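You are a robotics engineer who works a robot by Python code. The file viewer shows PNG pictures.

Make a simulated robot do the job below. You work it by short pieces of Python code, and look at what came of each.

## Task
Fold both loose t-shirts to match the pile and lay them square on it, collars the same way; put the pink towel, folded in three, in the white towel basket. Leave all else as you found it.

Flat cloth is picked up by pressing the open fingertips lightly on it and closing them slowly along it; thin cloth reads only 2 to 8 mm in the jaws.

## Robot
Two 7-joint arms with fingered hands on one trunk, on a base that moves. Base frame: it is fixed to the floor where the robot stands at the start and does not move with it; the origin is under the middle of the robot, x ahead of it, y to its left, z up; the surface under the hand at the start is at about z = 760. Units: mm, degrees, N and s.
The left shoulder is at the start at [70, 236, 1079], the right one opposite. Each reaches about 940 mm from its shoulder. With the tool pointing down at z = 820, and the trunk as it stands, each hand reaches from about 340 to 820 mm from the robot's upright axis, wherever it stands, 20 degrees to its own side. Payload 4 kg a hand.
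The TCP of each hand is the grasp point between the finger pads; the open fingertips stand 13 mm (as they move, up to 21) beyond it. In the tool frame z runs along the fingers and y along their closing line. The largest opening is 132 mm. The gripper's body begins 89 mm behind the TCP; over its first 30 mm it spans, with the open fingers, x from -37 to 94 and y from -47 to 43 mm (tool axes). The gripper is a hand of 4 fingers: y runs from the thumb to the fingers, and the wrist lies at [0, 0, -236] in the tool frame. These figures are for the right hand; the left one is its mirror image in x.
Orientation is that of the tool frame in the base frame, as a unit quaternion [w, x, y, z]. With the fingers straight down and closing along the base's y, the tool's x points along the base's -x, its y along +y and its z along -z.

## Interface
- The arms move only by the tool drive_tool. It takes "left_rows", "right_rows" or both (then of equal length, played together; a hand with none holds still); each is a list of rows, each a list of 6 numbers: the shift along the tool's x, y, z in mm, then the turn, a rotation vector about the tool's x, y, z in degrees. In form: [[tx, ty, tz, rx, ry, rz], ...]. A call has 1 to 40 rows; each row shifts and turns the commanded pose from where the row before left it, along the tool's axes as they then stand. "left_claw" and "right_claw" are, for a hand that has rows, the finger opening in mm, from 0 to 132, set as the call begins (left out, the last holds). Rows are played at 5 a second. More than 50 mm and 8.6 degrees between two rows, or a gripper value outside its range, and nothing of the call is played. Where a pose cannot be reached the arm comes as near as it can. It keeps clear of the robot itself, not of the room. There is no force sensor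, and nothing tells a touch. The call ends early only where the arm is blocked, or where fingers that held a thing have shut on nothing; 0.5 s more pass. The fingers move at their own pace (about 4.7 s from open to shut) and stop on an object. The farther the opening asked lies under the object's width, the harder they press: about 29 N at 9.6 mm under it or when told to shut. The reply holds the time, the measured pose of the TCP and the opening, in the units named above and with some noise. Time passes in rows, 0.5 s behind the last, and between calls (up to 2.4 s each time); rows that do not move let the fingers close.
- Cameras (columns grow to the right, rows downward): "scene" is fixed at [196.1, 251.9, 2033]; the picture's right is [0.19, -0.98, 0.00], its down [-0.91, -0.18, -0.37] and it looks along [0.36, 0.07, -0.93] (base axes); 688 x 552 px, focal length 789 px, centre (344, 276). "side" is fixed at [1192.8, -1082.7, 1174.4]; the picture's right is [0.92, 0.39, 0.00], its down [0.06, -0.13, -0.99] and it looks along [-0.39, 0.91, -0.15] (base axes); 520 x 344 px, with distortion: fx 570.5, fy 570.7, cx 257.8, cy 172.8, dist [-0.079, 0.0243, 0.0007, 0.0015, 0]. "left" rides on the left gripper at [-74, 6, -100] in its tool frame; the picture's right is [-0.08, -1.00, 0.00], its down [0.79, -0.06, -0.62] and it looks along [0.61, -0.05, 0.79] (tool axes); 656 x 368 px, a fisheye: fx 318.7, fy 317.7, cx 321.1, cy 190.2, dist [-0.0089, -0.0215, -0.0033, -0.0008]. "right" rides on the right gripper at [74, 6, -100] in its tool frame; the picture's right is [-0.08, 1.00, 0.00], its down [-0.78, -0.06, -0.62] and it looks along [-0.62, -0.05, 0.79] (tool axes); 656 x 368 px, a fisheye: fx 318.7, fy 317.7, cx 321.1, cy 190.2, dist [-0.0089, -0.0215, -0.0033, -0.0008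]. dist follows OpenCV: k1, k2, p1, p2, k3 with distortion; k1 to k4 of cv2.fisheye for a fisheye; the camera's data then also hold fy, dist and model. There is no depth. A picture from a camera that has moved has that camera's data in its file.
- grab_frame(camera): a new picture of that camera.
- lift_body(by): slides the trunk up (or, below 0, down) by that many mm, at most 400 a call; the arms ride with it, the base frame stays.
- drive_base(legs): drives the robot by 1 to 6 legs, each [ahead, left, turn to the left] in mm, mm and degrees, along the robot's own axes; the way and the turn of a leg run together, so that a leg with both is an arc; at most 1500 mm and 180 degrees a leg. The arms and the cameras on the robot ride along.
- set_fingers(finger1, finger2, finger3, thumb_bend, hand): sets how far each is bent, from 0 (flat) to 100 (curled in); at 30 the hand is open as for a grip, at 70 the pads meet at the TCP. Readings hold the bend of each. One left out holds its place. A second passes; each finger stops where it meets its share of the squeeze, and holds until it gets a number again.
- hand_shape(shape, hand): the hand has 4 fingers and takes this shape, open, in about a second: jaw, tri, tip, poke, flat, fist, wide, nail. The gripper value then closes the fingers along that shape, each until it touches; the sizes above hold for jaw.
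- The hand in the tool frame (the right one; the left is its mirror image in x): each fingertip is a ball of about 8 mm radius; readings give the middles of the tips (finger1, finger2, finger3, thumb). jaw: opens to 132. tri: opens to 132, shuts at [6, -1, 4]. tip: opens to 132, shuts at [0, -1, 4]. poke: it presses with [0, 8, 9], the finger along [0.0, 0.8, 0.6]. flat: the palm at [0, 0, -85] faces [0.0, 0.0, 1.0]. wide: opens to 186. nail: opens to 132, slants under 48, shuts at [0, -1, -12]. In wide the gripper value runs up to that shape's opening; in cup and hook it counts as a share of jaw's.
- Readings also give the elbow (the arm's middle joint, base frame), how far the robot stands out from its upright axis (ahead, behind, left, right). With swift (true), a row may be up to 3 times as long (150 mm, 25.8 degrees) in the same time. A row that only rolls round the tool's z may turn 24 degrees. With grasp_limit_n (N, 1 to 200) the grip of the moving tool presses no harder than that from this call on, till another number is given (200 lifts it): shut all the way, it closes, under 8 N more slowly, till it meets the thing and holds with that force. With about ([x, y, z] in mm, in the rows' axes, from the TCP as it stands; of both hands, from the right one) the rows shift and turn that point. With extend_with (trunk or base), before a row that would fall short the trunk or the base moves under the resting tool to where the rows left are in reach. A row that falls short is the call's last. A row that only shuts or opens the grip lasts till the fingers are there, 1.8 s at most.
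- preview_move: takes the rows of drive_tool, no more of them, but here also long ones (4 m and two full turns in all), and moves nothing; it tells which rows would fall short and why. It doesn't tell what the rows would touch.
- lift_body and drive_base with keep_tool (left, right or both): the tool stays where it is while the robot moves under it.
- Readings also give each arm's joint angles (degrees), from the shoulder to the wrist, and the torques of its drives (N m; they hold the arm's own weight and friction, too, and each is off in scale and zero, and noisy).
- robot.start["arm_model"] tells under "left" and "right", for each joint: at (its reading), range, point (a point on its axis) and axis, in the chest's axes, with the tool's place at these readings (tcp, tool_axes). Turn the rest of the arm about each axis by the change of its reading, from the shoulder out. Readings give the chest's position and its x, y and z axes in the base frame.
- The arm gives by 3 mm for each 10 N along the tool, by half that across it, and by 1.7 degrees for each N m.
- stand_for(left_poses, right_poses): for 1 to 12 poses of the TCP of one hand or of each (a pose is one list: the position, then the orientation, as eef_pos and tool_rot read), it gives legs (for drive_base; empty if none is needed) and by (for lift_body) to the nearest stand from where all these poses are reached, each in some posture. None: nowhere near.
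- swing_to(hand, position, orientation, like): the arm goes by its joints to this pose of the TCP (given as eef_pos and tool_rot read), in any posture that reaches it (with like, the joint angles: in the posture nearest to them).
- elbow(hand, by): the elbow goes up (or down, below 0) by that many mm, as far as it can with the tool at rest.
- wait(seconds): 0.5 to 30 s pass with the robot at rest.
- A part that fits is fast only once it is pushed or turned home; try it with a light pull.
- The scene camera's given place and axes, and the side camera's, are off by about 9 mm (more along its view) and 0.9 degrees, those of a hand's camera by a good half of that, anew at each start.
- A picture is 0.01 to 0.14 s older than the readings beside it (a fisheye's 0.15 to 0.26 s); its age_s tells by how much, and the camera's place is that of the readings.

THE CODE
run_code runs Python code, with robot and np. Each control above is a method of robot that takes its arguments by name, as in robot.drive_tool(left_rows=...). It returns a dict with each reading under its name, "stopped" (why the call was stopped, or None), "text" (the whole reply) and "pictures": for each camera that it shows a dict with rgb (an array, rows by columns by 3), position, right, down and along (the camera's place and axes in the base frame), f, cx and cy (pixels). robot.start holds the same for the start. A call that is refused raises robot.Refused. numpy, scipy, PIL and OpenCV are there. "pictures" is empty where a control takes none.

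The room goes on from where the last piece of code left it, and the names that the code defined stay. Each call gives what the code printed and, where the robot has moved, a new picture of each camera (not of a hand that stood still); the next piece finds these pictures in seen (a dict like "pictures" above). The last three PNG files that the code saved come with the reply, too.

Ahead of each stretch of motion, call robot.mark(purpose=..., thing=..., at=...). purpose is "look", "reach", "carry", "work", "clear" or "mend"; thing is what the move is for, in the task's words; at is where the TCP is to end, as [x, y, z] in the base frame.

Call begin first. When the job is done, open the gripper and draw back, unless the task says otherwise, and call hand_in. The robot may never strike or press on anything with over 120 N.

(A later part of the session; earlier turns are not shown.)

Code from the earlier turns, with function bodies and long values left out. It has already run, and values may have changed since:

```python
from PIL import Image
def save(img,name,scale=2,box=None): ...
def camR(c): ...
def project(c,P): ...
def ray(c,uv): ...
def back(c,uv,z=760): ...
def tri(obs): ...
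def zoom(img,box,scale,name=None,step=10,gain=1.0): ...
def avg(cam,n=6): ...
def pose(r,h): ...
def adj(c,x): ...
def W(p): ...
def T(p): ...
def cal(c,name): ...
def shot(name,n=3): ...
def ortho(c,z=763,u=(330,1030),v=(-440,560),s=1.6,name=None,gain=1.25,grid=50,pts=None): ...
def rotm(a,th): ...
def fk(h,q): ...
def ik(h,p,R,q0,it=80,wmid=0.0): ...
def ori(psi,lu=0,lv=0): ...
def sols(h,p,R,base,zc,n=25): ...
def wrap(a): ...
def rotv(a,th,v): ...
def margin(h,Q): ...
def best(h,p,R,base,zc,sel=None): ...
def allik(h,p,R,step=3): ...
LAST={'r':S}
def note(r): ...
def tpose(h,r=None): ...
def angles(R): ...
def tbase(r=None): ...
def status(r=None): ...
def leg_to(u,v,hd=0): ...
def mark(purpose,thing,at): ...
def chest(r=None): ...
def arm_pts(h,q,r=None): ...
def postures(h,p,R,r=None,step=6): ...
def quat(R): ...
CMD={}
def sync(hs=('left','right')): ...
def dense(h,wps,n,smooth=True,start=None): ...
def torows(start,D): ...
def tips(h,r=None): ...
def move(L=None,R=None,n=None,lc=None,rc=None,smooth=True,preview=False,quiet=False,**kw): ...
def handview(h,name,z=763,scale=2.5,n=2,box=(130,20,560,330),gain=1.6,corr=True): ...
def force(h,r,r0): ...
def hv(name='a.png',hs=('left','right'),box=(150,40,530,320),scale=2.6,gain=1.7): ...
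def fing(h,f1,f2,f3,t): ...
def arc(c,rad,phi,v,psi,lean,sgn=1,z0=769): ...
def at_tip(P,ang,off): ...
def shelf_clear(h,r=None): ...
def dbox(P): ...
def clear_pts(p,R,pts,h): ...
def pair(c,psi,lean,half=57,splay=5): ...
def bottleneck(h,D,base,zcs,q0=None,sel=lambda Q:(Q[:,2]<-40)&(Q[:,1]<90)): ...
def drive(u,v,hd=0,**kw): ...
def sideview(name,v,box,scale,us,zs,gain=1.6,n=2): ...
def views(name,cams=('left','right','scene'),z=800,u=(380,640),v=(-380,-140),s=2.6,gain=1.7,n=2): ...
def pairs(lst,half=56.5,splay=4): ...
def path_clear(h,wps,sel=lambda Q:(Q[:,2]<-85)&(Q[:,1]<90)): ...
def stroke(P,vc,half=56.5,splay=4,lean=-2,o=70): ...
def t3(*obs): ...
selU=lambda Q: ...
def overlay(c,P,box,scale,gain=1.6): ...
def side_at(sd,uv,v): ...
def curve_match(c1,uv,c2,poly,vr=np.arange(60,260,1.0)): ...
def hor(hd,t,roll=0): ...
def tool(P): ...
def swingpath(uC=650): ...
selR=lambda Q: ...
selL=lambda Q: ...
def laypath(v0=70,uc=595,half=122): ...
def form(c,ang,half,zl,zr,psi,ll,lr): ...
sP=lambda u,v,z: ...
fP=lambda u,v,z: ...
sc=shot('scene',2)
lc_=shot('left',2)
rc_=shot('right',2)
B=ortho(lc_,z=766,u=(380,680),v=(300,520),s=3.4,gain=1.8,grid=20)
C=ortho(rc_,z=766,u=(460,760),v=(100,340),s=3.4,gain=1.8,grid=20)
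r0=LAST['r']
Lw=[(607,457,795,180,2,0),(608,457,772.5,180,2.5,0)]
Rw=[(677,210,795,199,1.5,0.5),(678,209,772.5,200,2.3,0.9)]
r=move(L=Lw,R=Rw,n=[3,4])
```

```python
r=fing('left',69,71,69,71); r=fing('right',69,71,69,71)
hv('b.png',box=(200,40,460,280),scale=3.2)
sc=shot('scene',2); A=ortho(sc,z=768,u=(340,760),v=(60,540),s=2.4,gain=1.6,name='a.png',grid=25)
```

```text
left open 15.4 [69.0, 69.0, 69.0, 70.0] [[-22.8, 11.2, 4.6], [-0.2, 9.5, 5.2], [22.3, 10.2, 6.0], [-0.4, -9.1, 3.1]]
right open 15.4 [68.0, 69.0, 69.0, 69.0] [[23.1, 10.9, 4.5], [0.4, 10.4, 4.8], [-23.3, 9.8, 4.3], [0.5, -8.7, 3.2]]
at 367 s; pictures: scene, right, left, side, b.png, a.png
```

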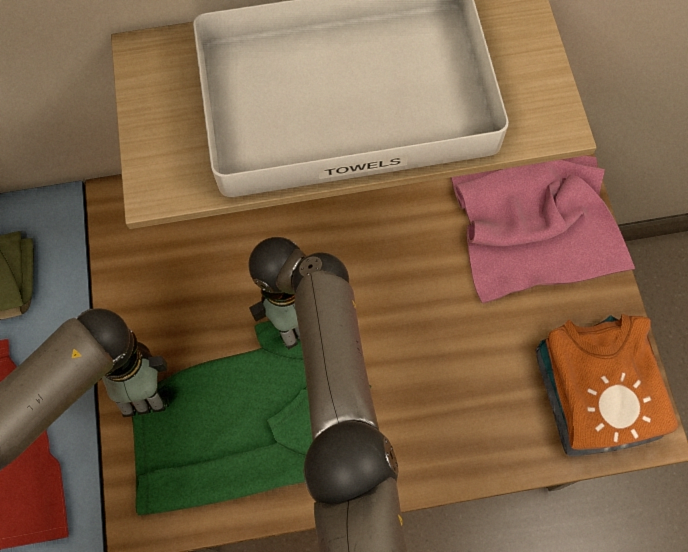

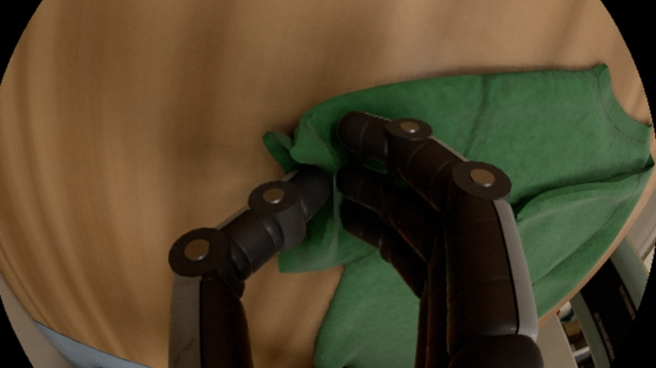

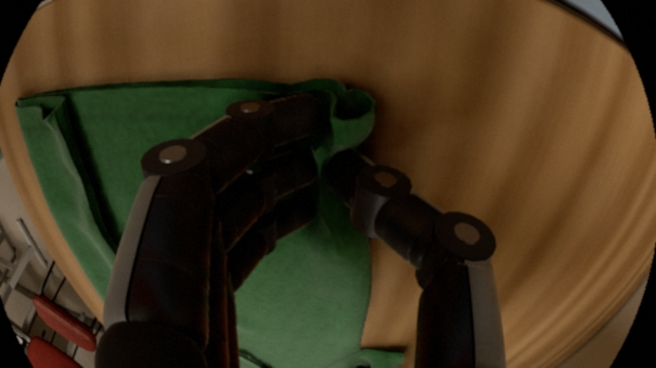

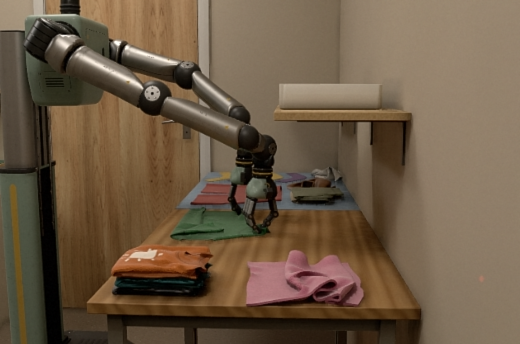

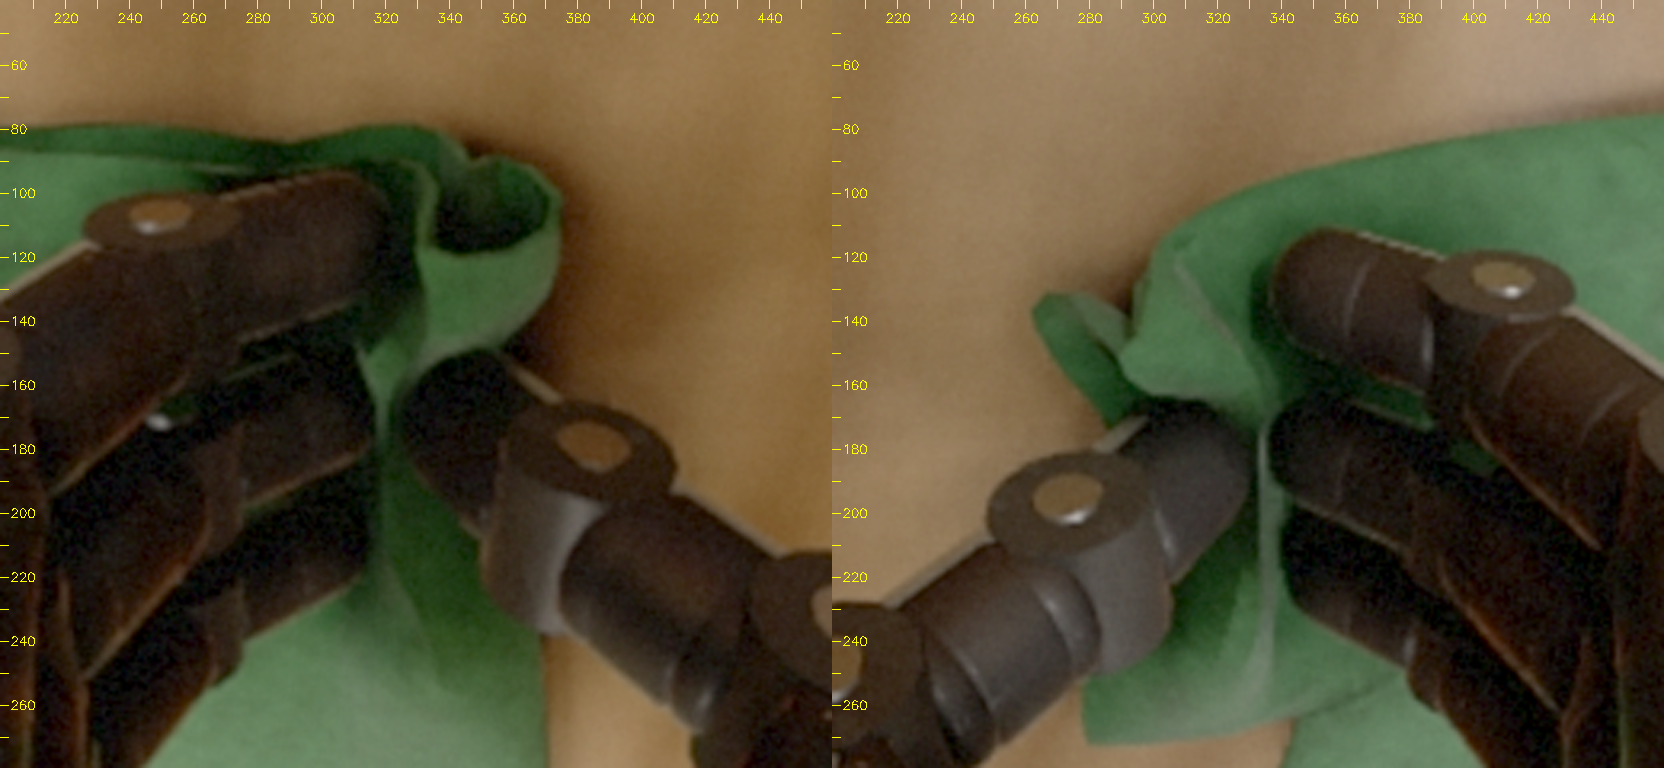

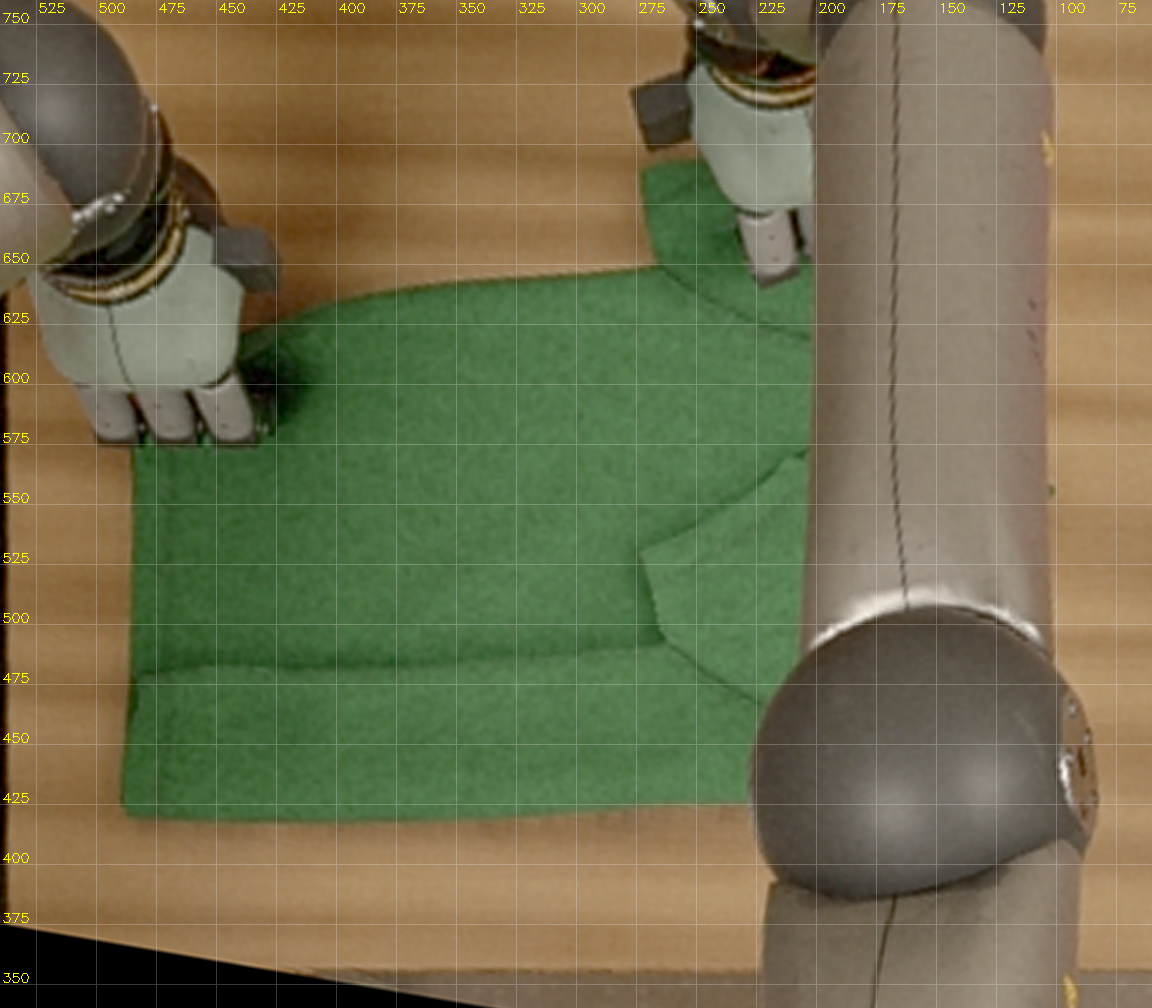

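```python
Rw=[(673,210,806,197,-3,0),(636,211,846,192,-11,0),(585,213,853,187,-20,0),(540,215,832,183,-28,0),(514,216,799,181,-33,0)]
Lw=[(607,457,781,180,0,0),(601,457,787,180,-8,0),(592,457,792,180,-18,0),(583,457,793,180,-27,0),(577,457,791,180,-33,0)]
CMD['left'][3]=180.; CMD['right'][3]=200.
mark('work','green t-shirt',Rw[-1][:3])
r=move(L=Lw,R=Rw,n=[4,4,4,4,4])
sc=shot('scene',2); A=ortho(sc,z=772,u=(340,700),v=(60,540),s=2.6,gain=1.6,name='a.png',grid=25)
hv('b.png')
```

```text
["left joints allow a turn about the tool's z of: [170.0, -360.0]", "right joints allow a turn about the tool's z of: [150.0, -150.0]"]
left at [576.8 458.1 791.7] [180.  -33.    0.1] err [-0.2  1.1  0.7] open 15.4 q [  80.   12. -126.   90.  -43.  -42.  -16.] tip z [773.2 774.2 774.2 786. ]
right at [514.1 215.8 800. ] [-179.1  -33.1    0.1] err [ 0.1 -0.2  1. ] open 15.2 q [   5.   38.  -37.  112.  -20.  -65. -112.] tip z [782.4 783.6 782.  794.1]
at 373 s; pictures: scene, right, left, side, a.png, b.png
```

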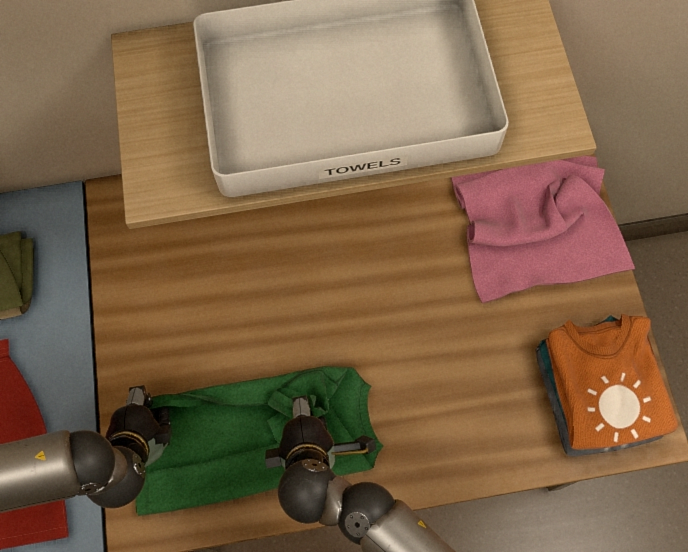

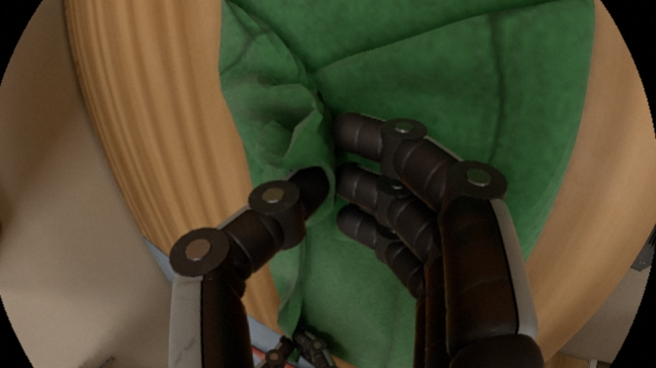

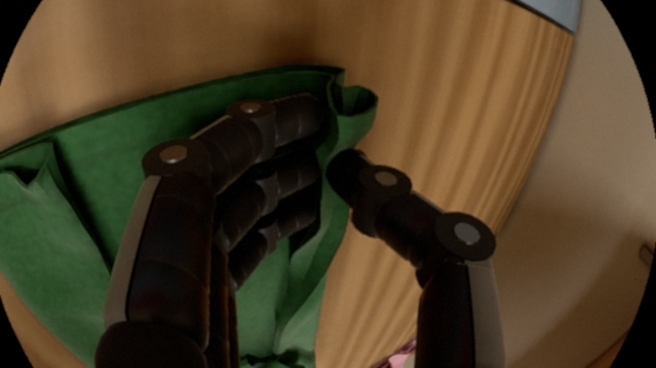

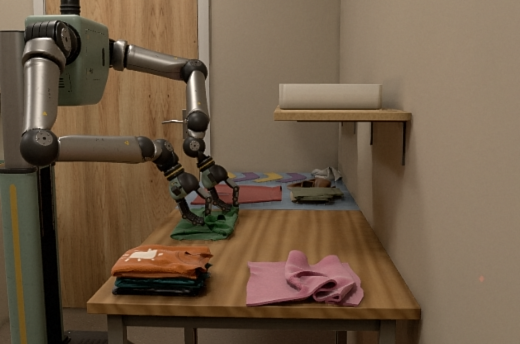

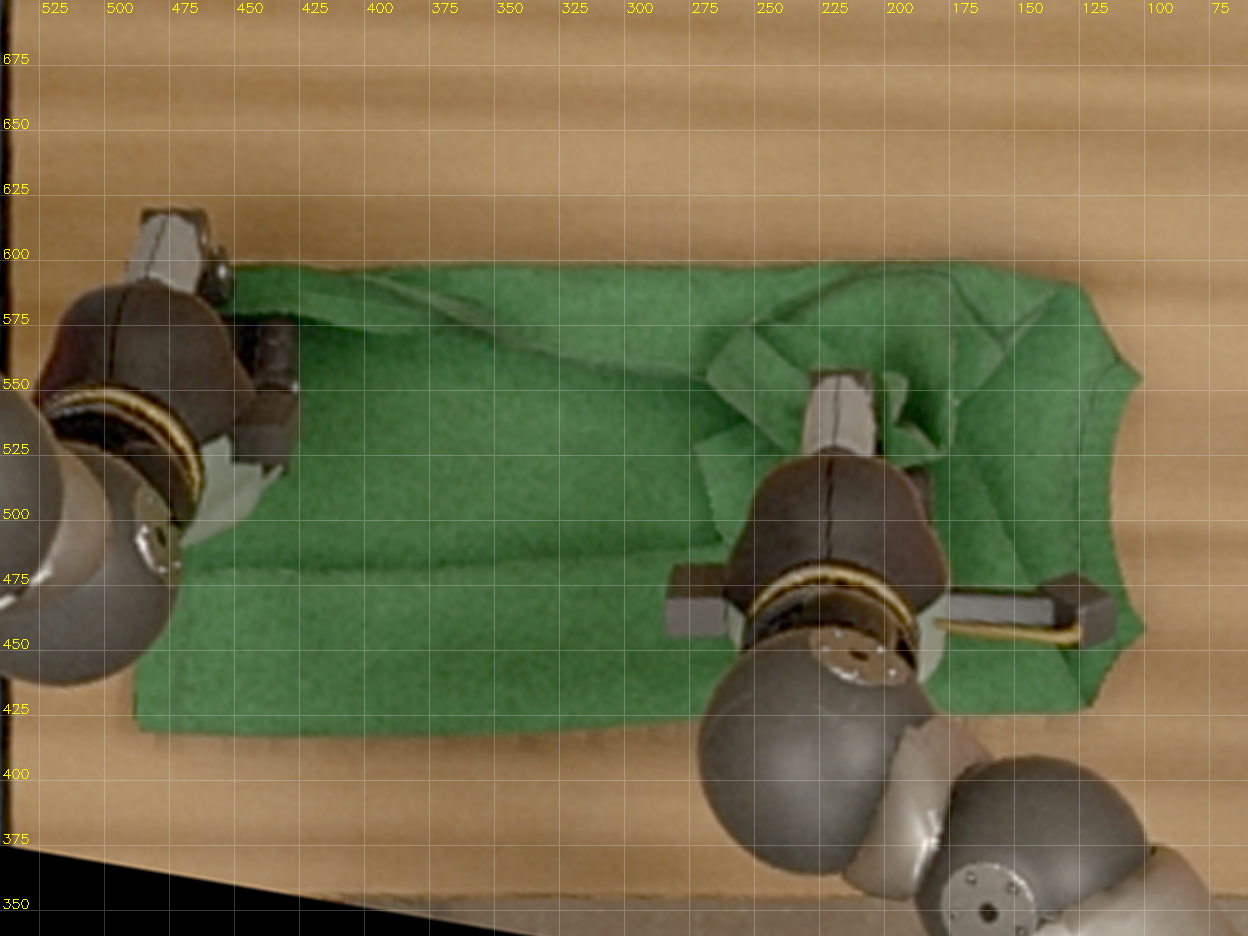

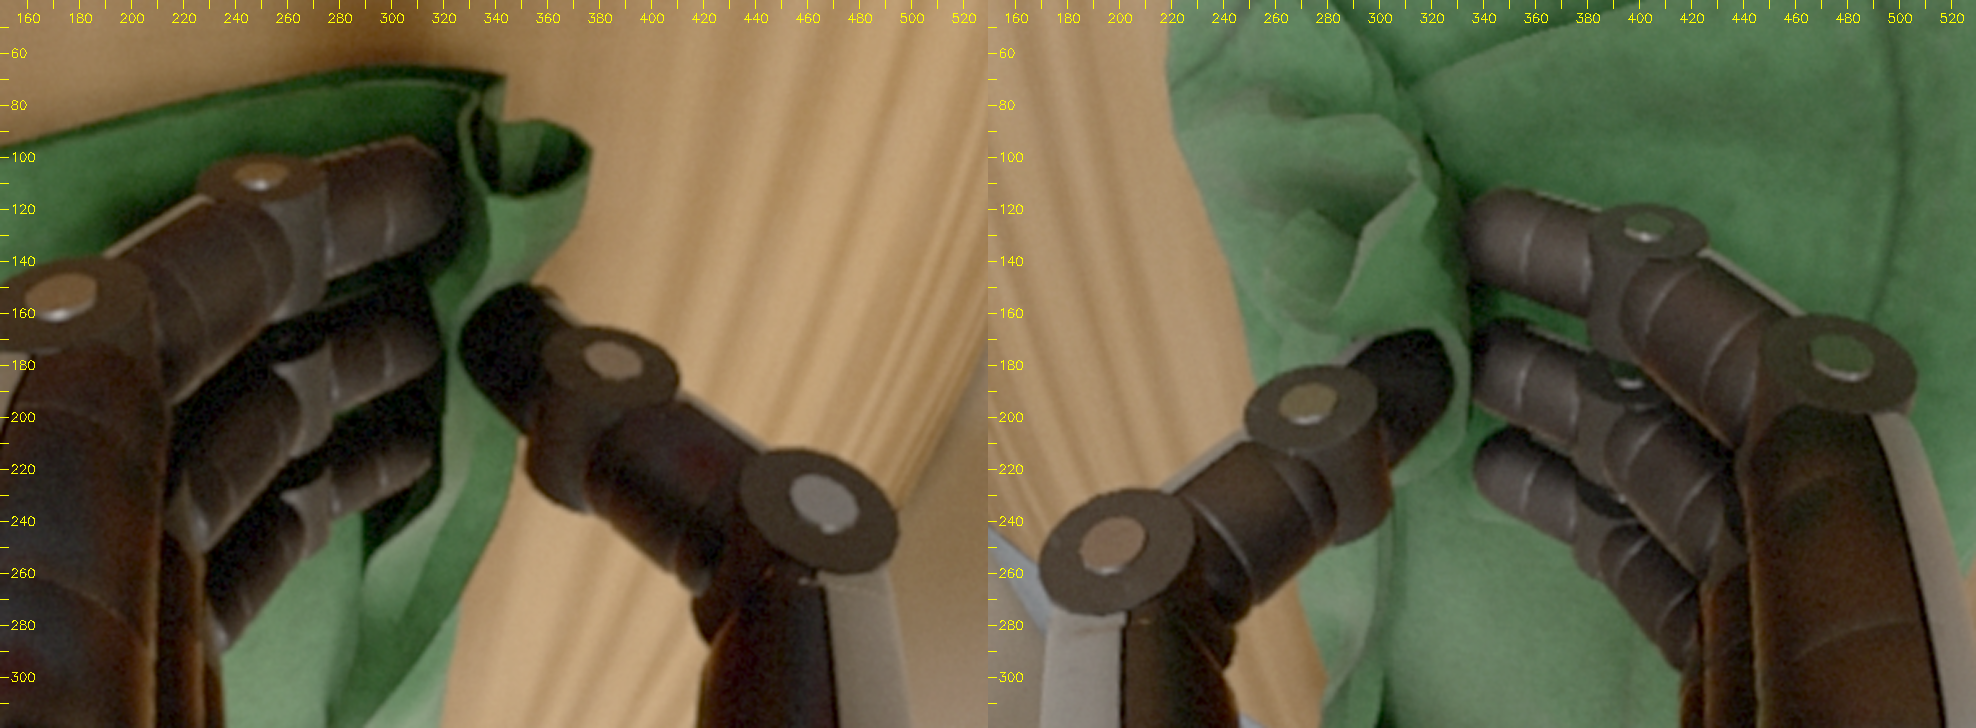

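```python
r=move(L=[(554,457,789,180,-33,0)],R=[(504,216,799,181,-33,0)],n=[4])
sc=shot('scene',2); A=ortho(sc,z=772,u=(380,660),v=(60,540),s=2.6,gain=1.6,name='a.png',grid=25)
aT=(180,7,0); oT=(0,-44,3)
tP=lambda u,v,z: at_tip((u,v,z),aT,oT)
Lw=[(553,457,793,180,-30,0),(556,457,812,180,-12,0),tP(612,458,806)]
Rw=[(503,216,803,181,-30,0),(506,216,824,180,-12,0),tP(574,214,812)]
r=move(L=Lw,R=Rw,n=[3,4,4],lc=70,rc=70)
hv('b.png')
```

```text
["left joints allow a turn about the tool's z of: [170.0, -360.0]", "right joints allow a turn about the tool's z of: [150.0, -150.0]"]
left at [554.5 458.4 789.3] [180.  -33.    0.1] err [0.5 1.4 0.3] open 15.4 q [  80.   12. -126.   94.  -45.  -45.  -14.] tip z [770.8 771.8 771.8 783.6]
right at [504.  215.9 799.8] [-179.1  -33.1    0.1] err [-0.  -0.1  0.8] open 15.2 q [   4.   39.  -38.  113.  -19.  -65. -112.] tip z [782.2 783.4 781.8 793.9]
["left joints allow a turn about the tool's z of: [160.0, -220.0]", "right joints allow a turn about the tool's z of: [220.0, -150.0]"]
left at [569.4 458.5 813.6] [-179.9    7.1   -0.1] err [ 0.7  0.5 -0.7] open 69.9 q [  82.    2. -117.   56.  -66.   13.  -33.] tip z [805.5 806.3 804.8 796.6]
right at [531.7 213.7 820.7] [-180.     6.9   -0.2] err [ 1.  -0.3  0.4] open 69.7 q [  81.   29. -110.   80.  -69.    2.  -38.] tip z [812.4 813.  812.1 803.1]
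at 381 s; pictures: scene, right, left, side, a.png, b.png
```

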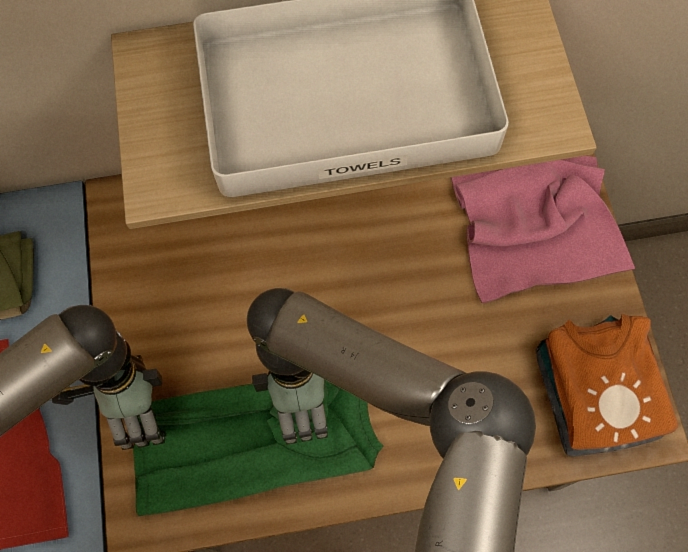

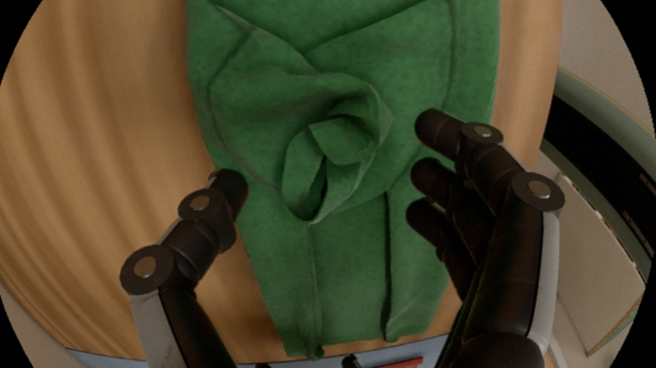

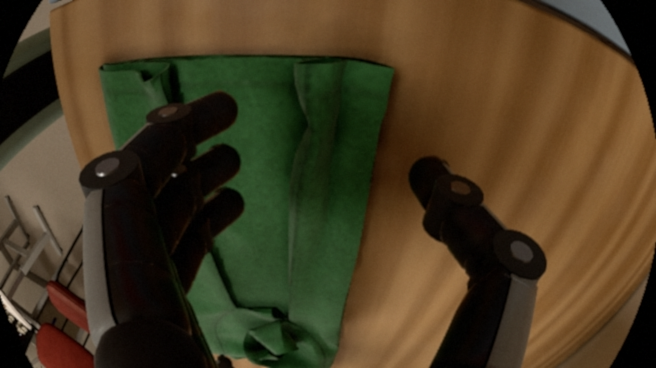

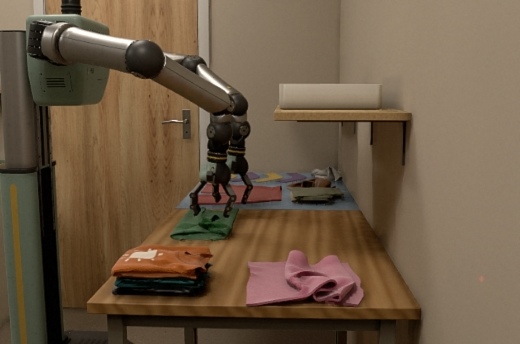

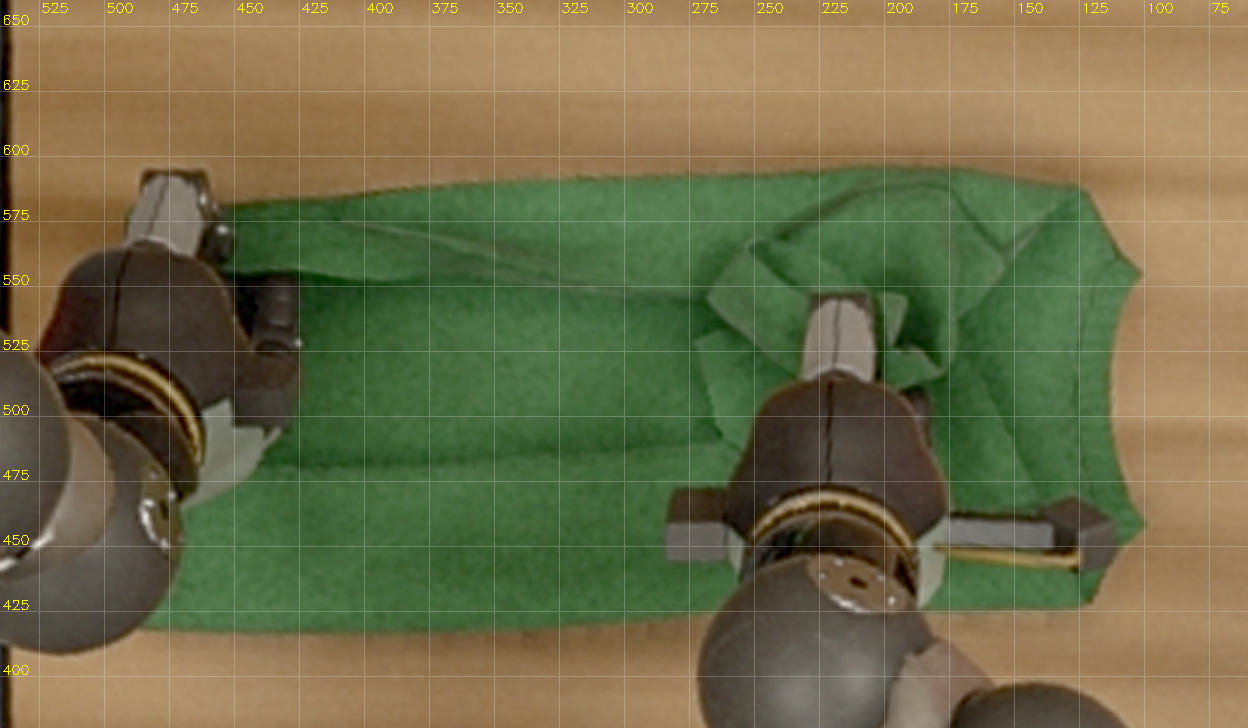

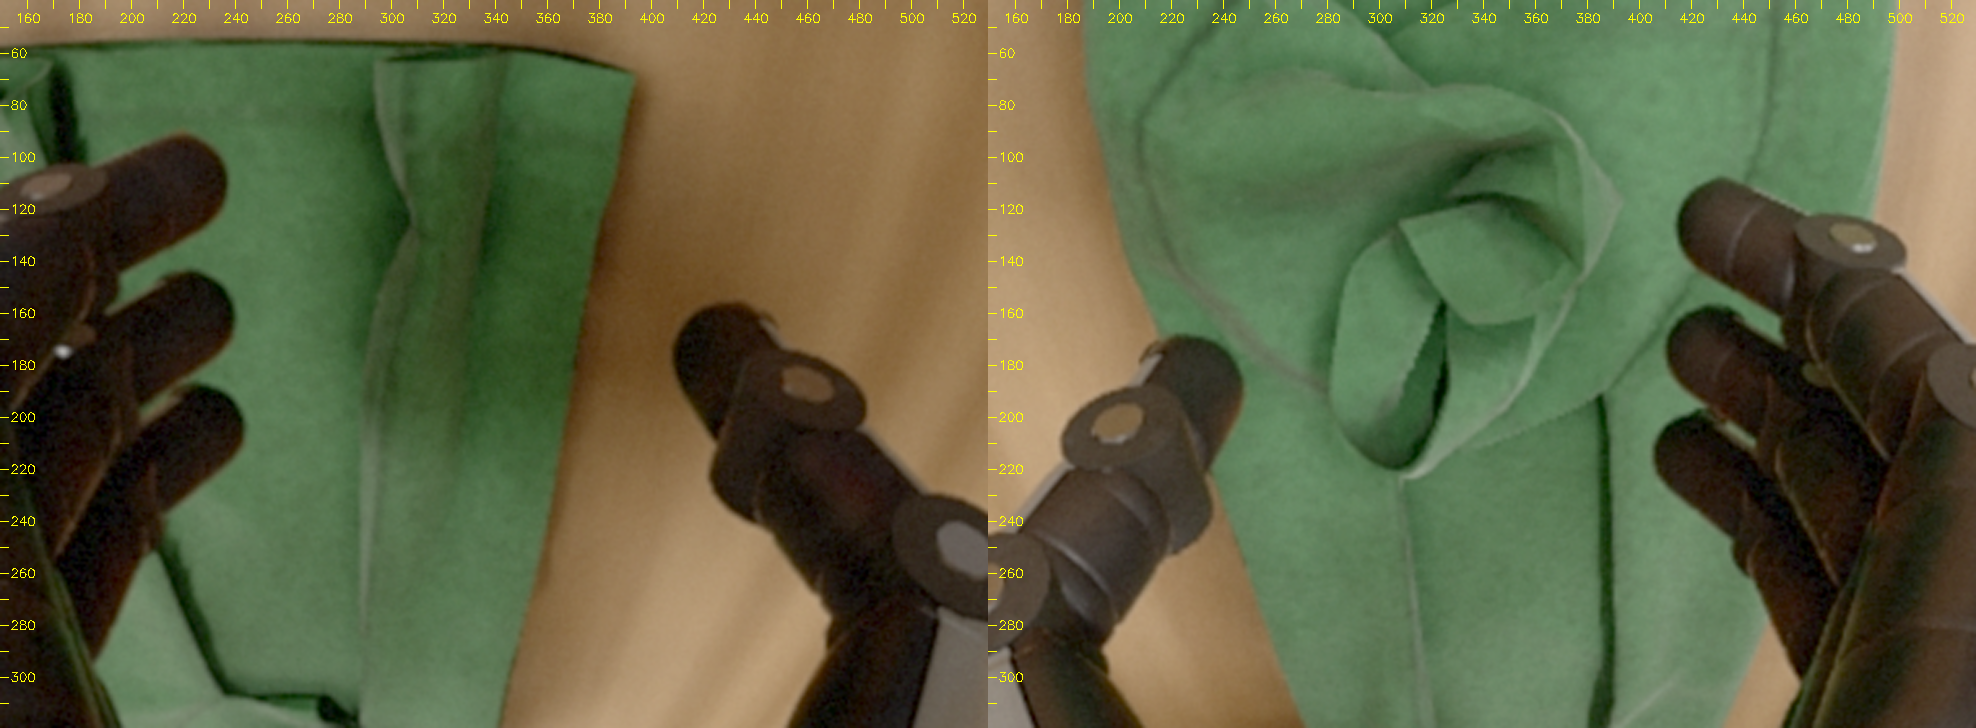

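```python
rc_=shot('right',2)
A=ortho(rc_,z=785,u=(420,620),v=(110,310),s=4,gain=1.9,grid=20)
c,im=sideview(None,215,(160,195,260,250),11,[420,460,500,540,580],[760,780,800],gain=1.9,n=3)
Image.fromarray(A).save('a.png'); Image.fromarray(im).save('b.png')
```

```text
at 381 s; pictures: a.png, b.png
```

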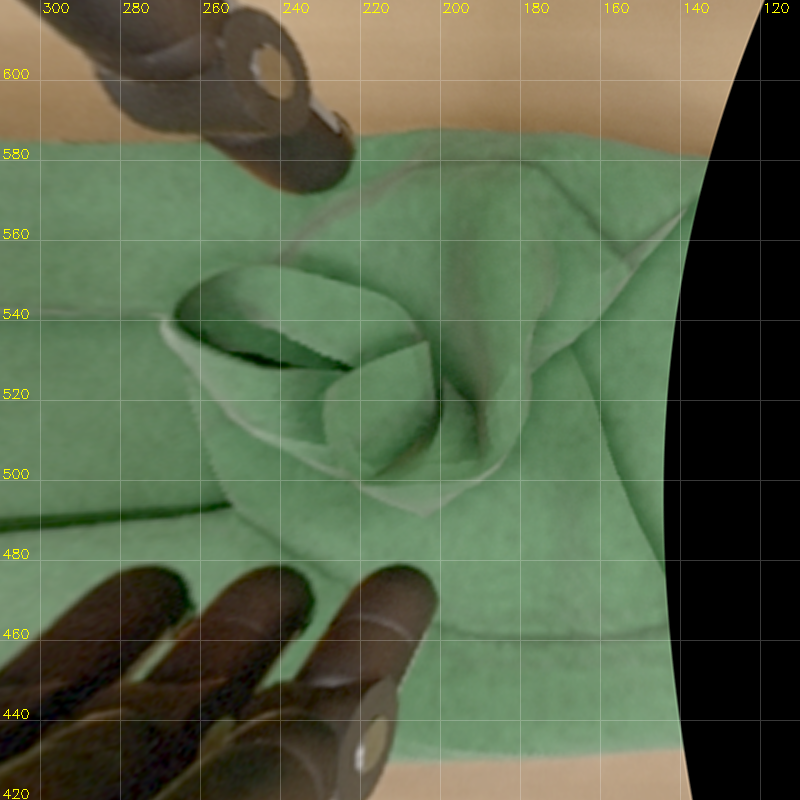

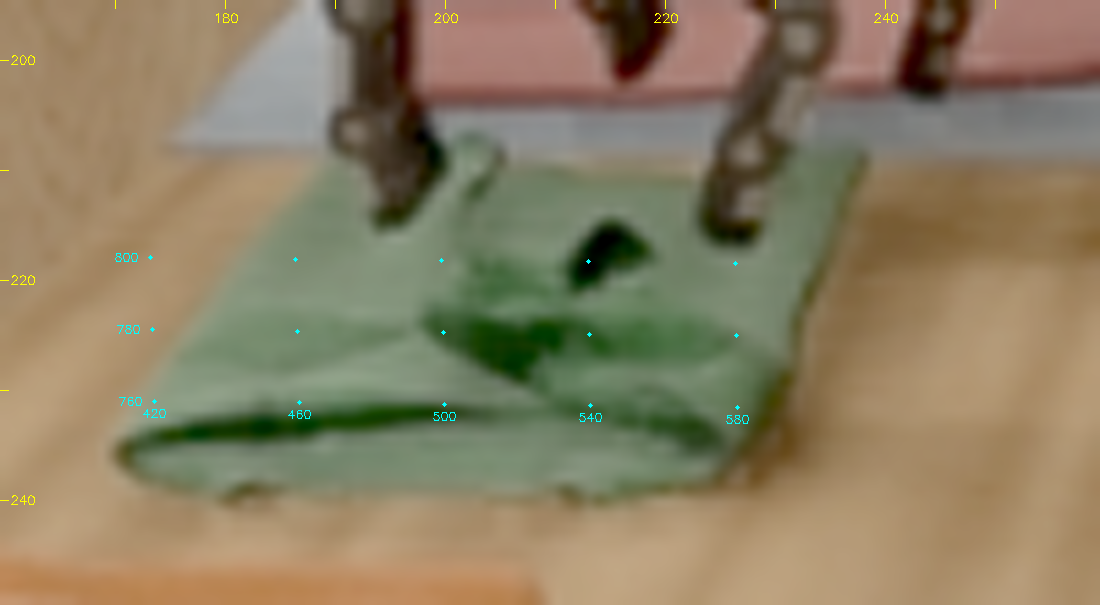

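```python
Rw=[tP(560,213,793),tP(525,211,787),tP(485,208,783),tP(446,206,781)]
Lw=[(565,455,825,183,5,0),(550,450,845,192,3,0),(525,440,865,205,0,2),(500,430,880,220,-2,4)]
mark('work','green t-shirt',Rw[-1][:3])
r=move(L=Lw,R=Rw,n=[3,3,4,4])
sc=shot('scene',2); A=ortho(sc,z=772,u=(380,660),v=(60,540),s=2.6,gain=1.6,name='a.png',grid=25)
hv('b.png',hs=('right',),box=(100,0,560,330),scale=3)
```

```text
["left joints allow a turn about the tool's z of: [220.0, -150.0]", "right joints allow a turn about the tool's z of: [200.0, -150.0]"]
left at [499.9 431.2 880.3] [-140.1   -2.2    4.1] err [-0.1  1.2  0.3] open 69.9 q [  83.   16. -103.   93.  -71.   -9.   25.] tip z [865.8 868.4 868.6 868.2]
right at [402.9 206.6 790.2] [-180.     6.7   -0.1] err [0.2 0.6 0.9] open 69.7 q [  75.   40. -111.  104.  -66.  -13.  -27.] tip z [781.7 782.3 781.4 772.8]
at 384 s; pictures: scene, right, left, side, a.png, b.png
```

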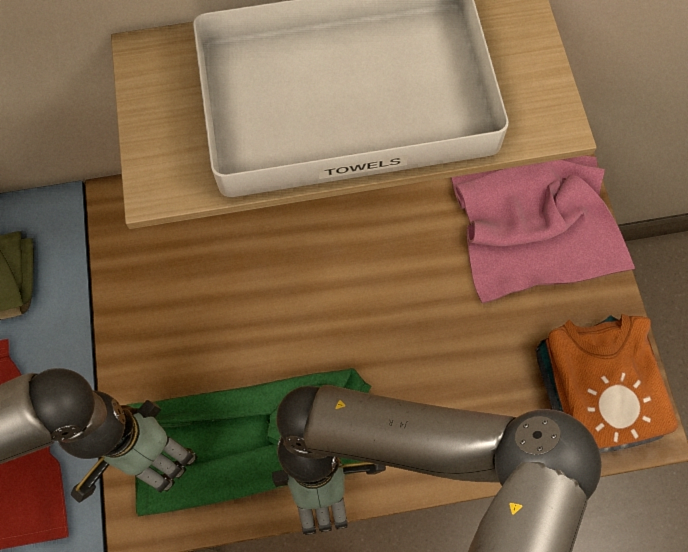

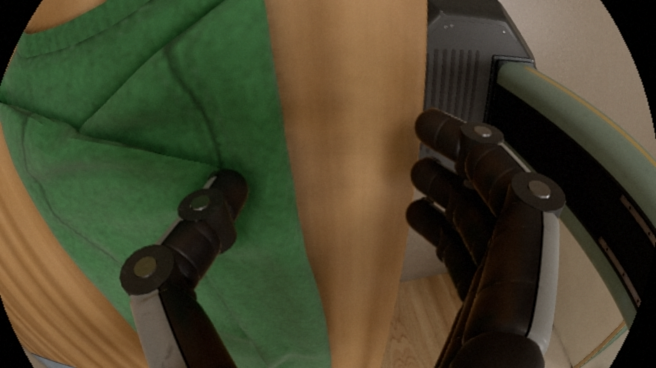

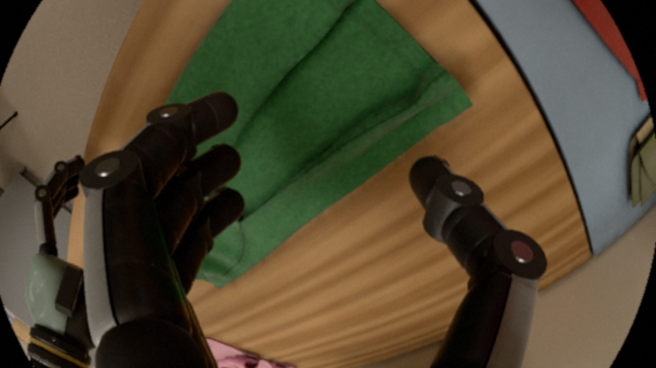

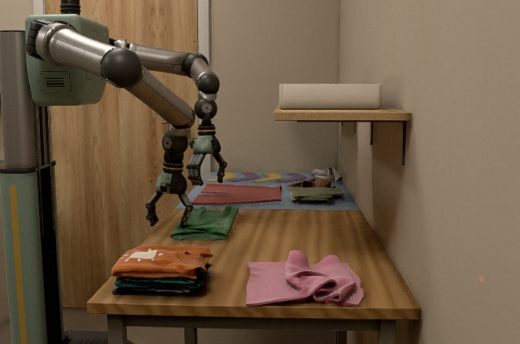

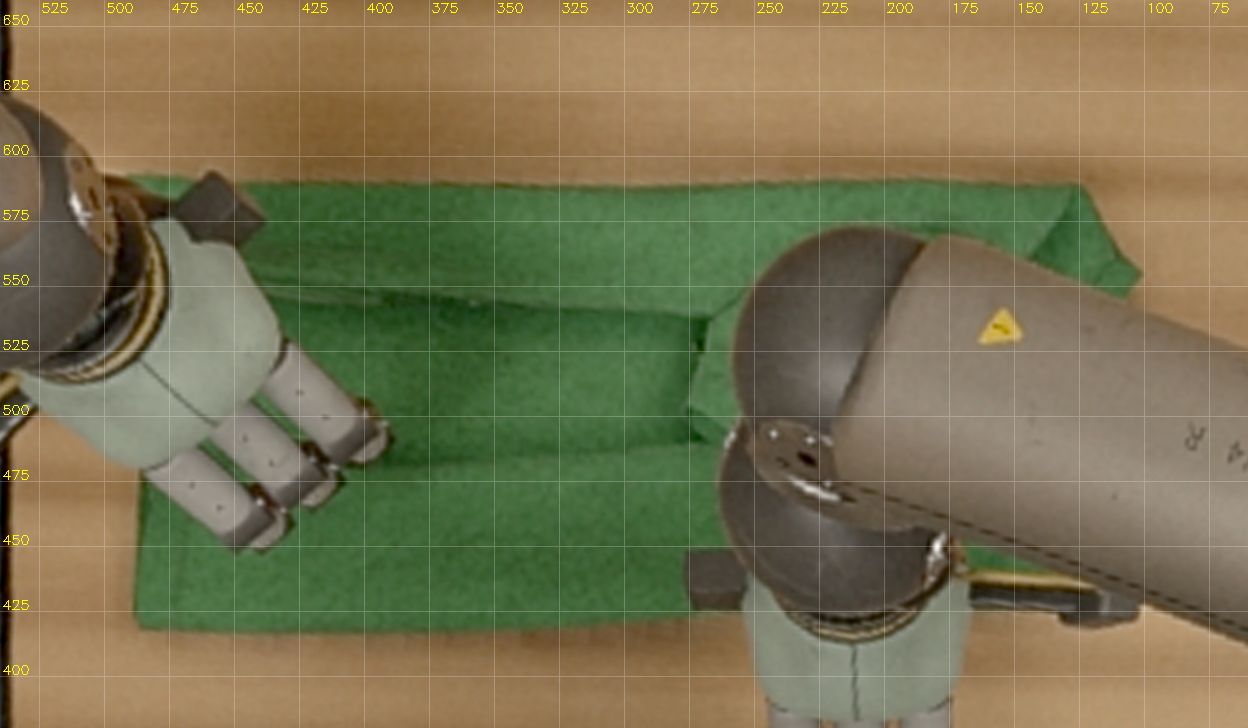

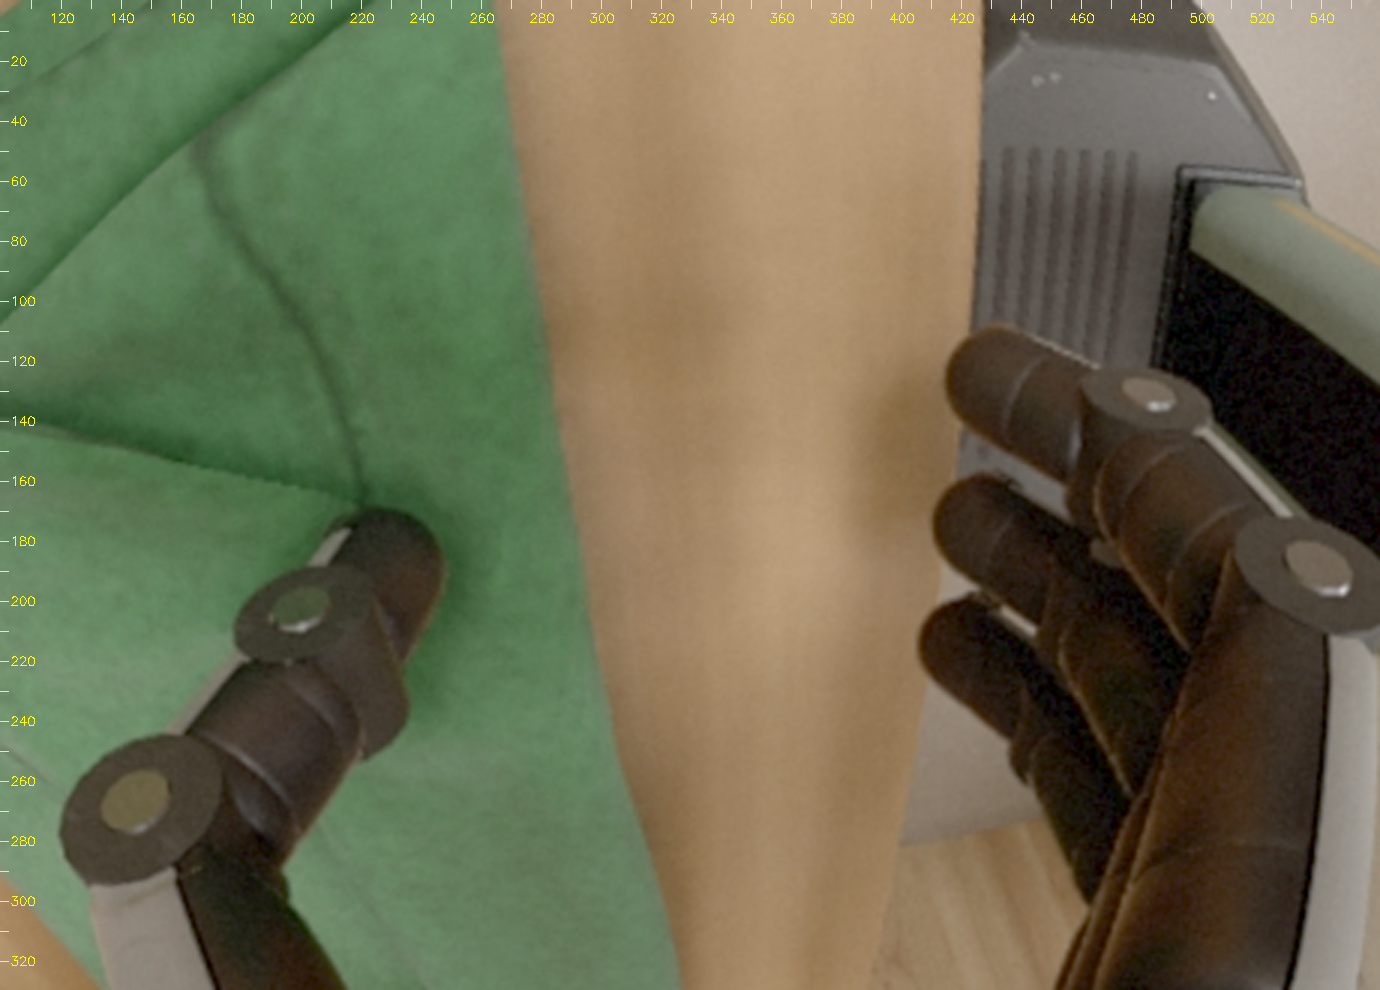

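```python
CMD['left'][3]=220.; CMD['right'][3]=180.
P=pairs([((507,382,860),270,2)],splay=4)
Lw=[(495,432,884,222,-2,4),(470,420,880,245,-3,4),P['L'][0]]
Rw=[(410,210,830,184,5,0),(500,275,870,226,3,-3),P['R'][0]]
print(Lw,Rw)
move(L=Lw,R=Rw,n=[3,7,8],preview=True)
```

```text
[(495, 432, 884, 222, -2, 4), (470, 420, 880, 245, -3, 4), (np.float64(450.5), np.float64(382.0), 860, 270, np.float64(-3.9999999999999996), np.float64(2.000000000000001))] [(410, 210, 830, 184, 5, 0), (500, 275, 870, 226, 3, -3), (np.float64(563.5), np.float64(382.0), 860, 270, np.float64(4.0), np.float64(1.9999999999999993))]
left rows 18 max step 7.4 4.0
right rows 18 max step 20.3 7.4
every row is in reach
at 384 s; pictures: scene, side
```

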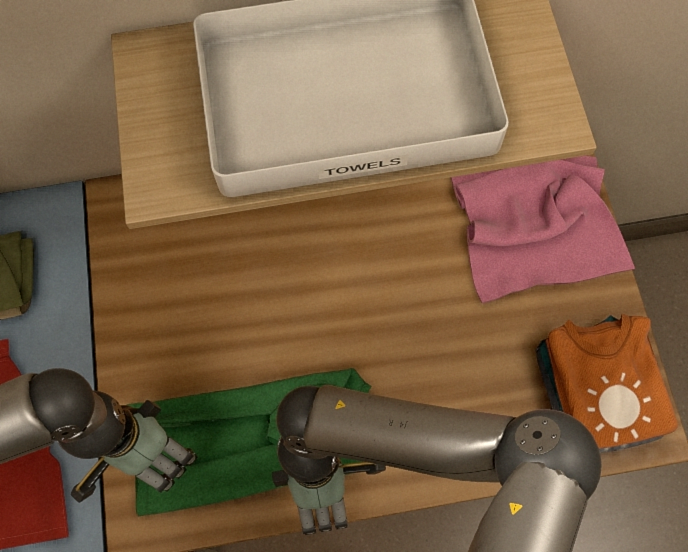

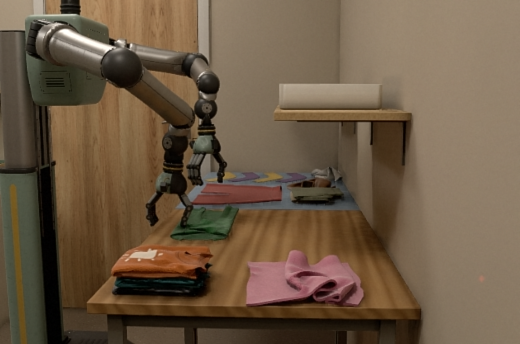

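```python
mark('reach','green t-shirt',(563,143,775))
r=move(L=Lw,R=Rw,n=[3,7,8],lc=34,rc=34)
sc=shot('scene',3); A=ortho(sc,z=770,u=(380,660),v=(60,540),s=2.8,gain=1.6,name='a.png',grid=25)
B=ortho(sc,z=825,u=(360,640),v=(-400,-120),s=3,gain=1.6,name='b.png',grid=20)
c,im=sideview('c.png',-340,(80,220,240,310),8,[380,420,460,500,540,580,620],[760,780,800,820,840],gain=1.9,n=3)
```

```text
["left joints allow a turn about the tool's z of: [280.0, -70.0]", "right joints allow a turn about the tool's z of: [290.0, -40.0]"]
left at [451.2 384.6 859.8] [-90.1  -4.3   2.2] err [ 0.7  2.6 -0.2] open 33.1 q [  80.    8. -104.   96.  -73.  -16.   86.] tip z [845.6 848.2 849.8 846.4]
right at [563.8 382.3 859.8] [-90.    3.8   2. ] err [ 0.3  0.3 -0.2] open 33.6 q [  89.    2. -118.   66.  -66.   12. -114.] tip z [845.  846.9 850.2 847.3]
at 389 s; pictures: scene, right, left, side, a.png, b.png, c.png
```

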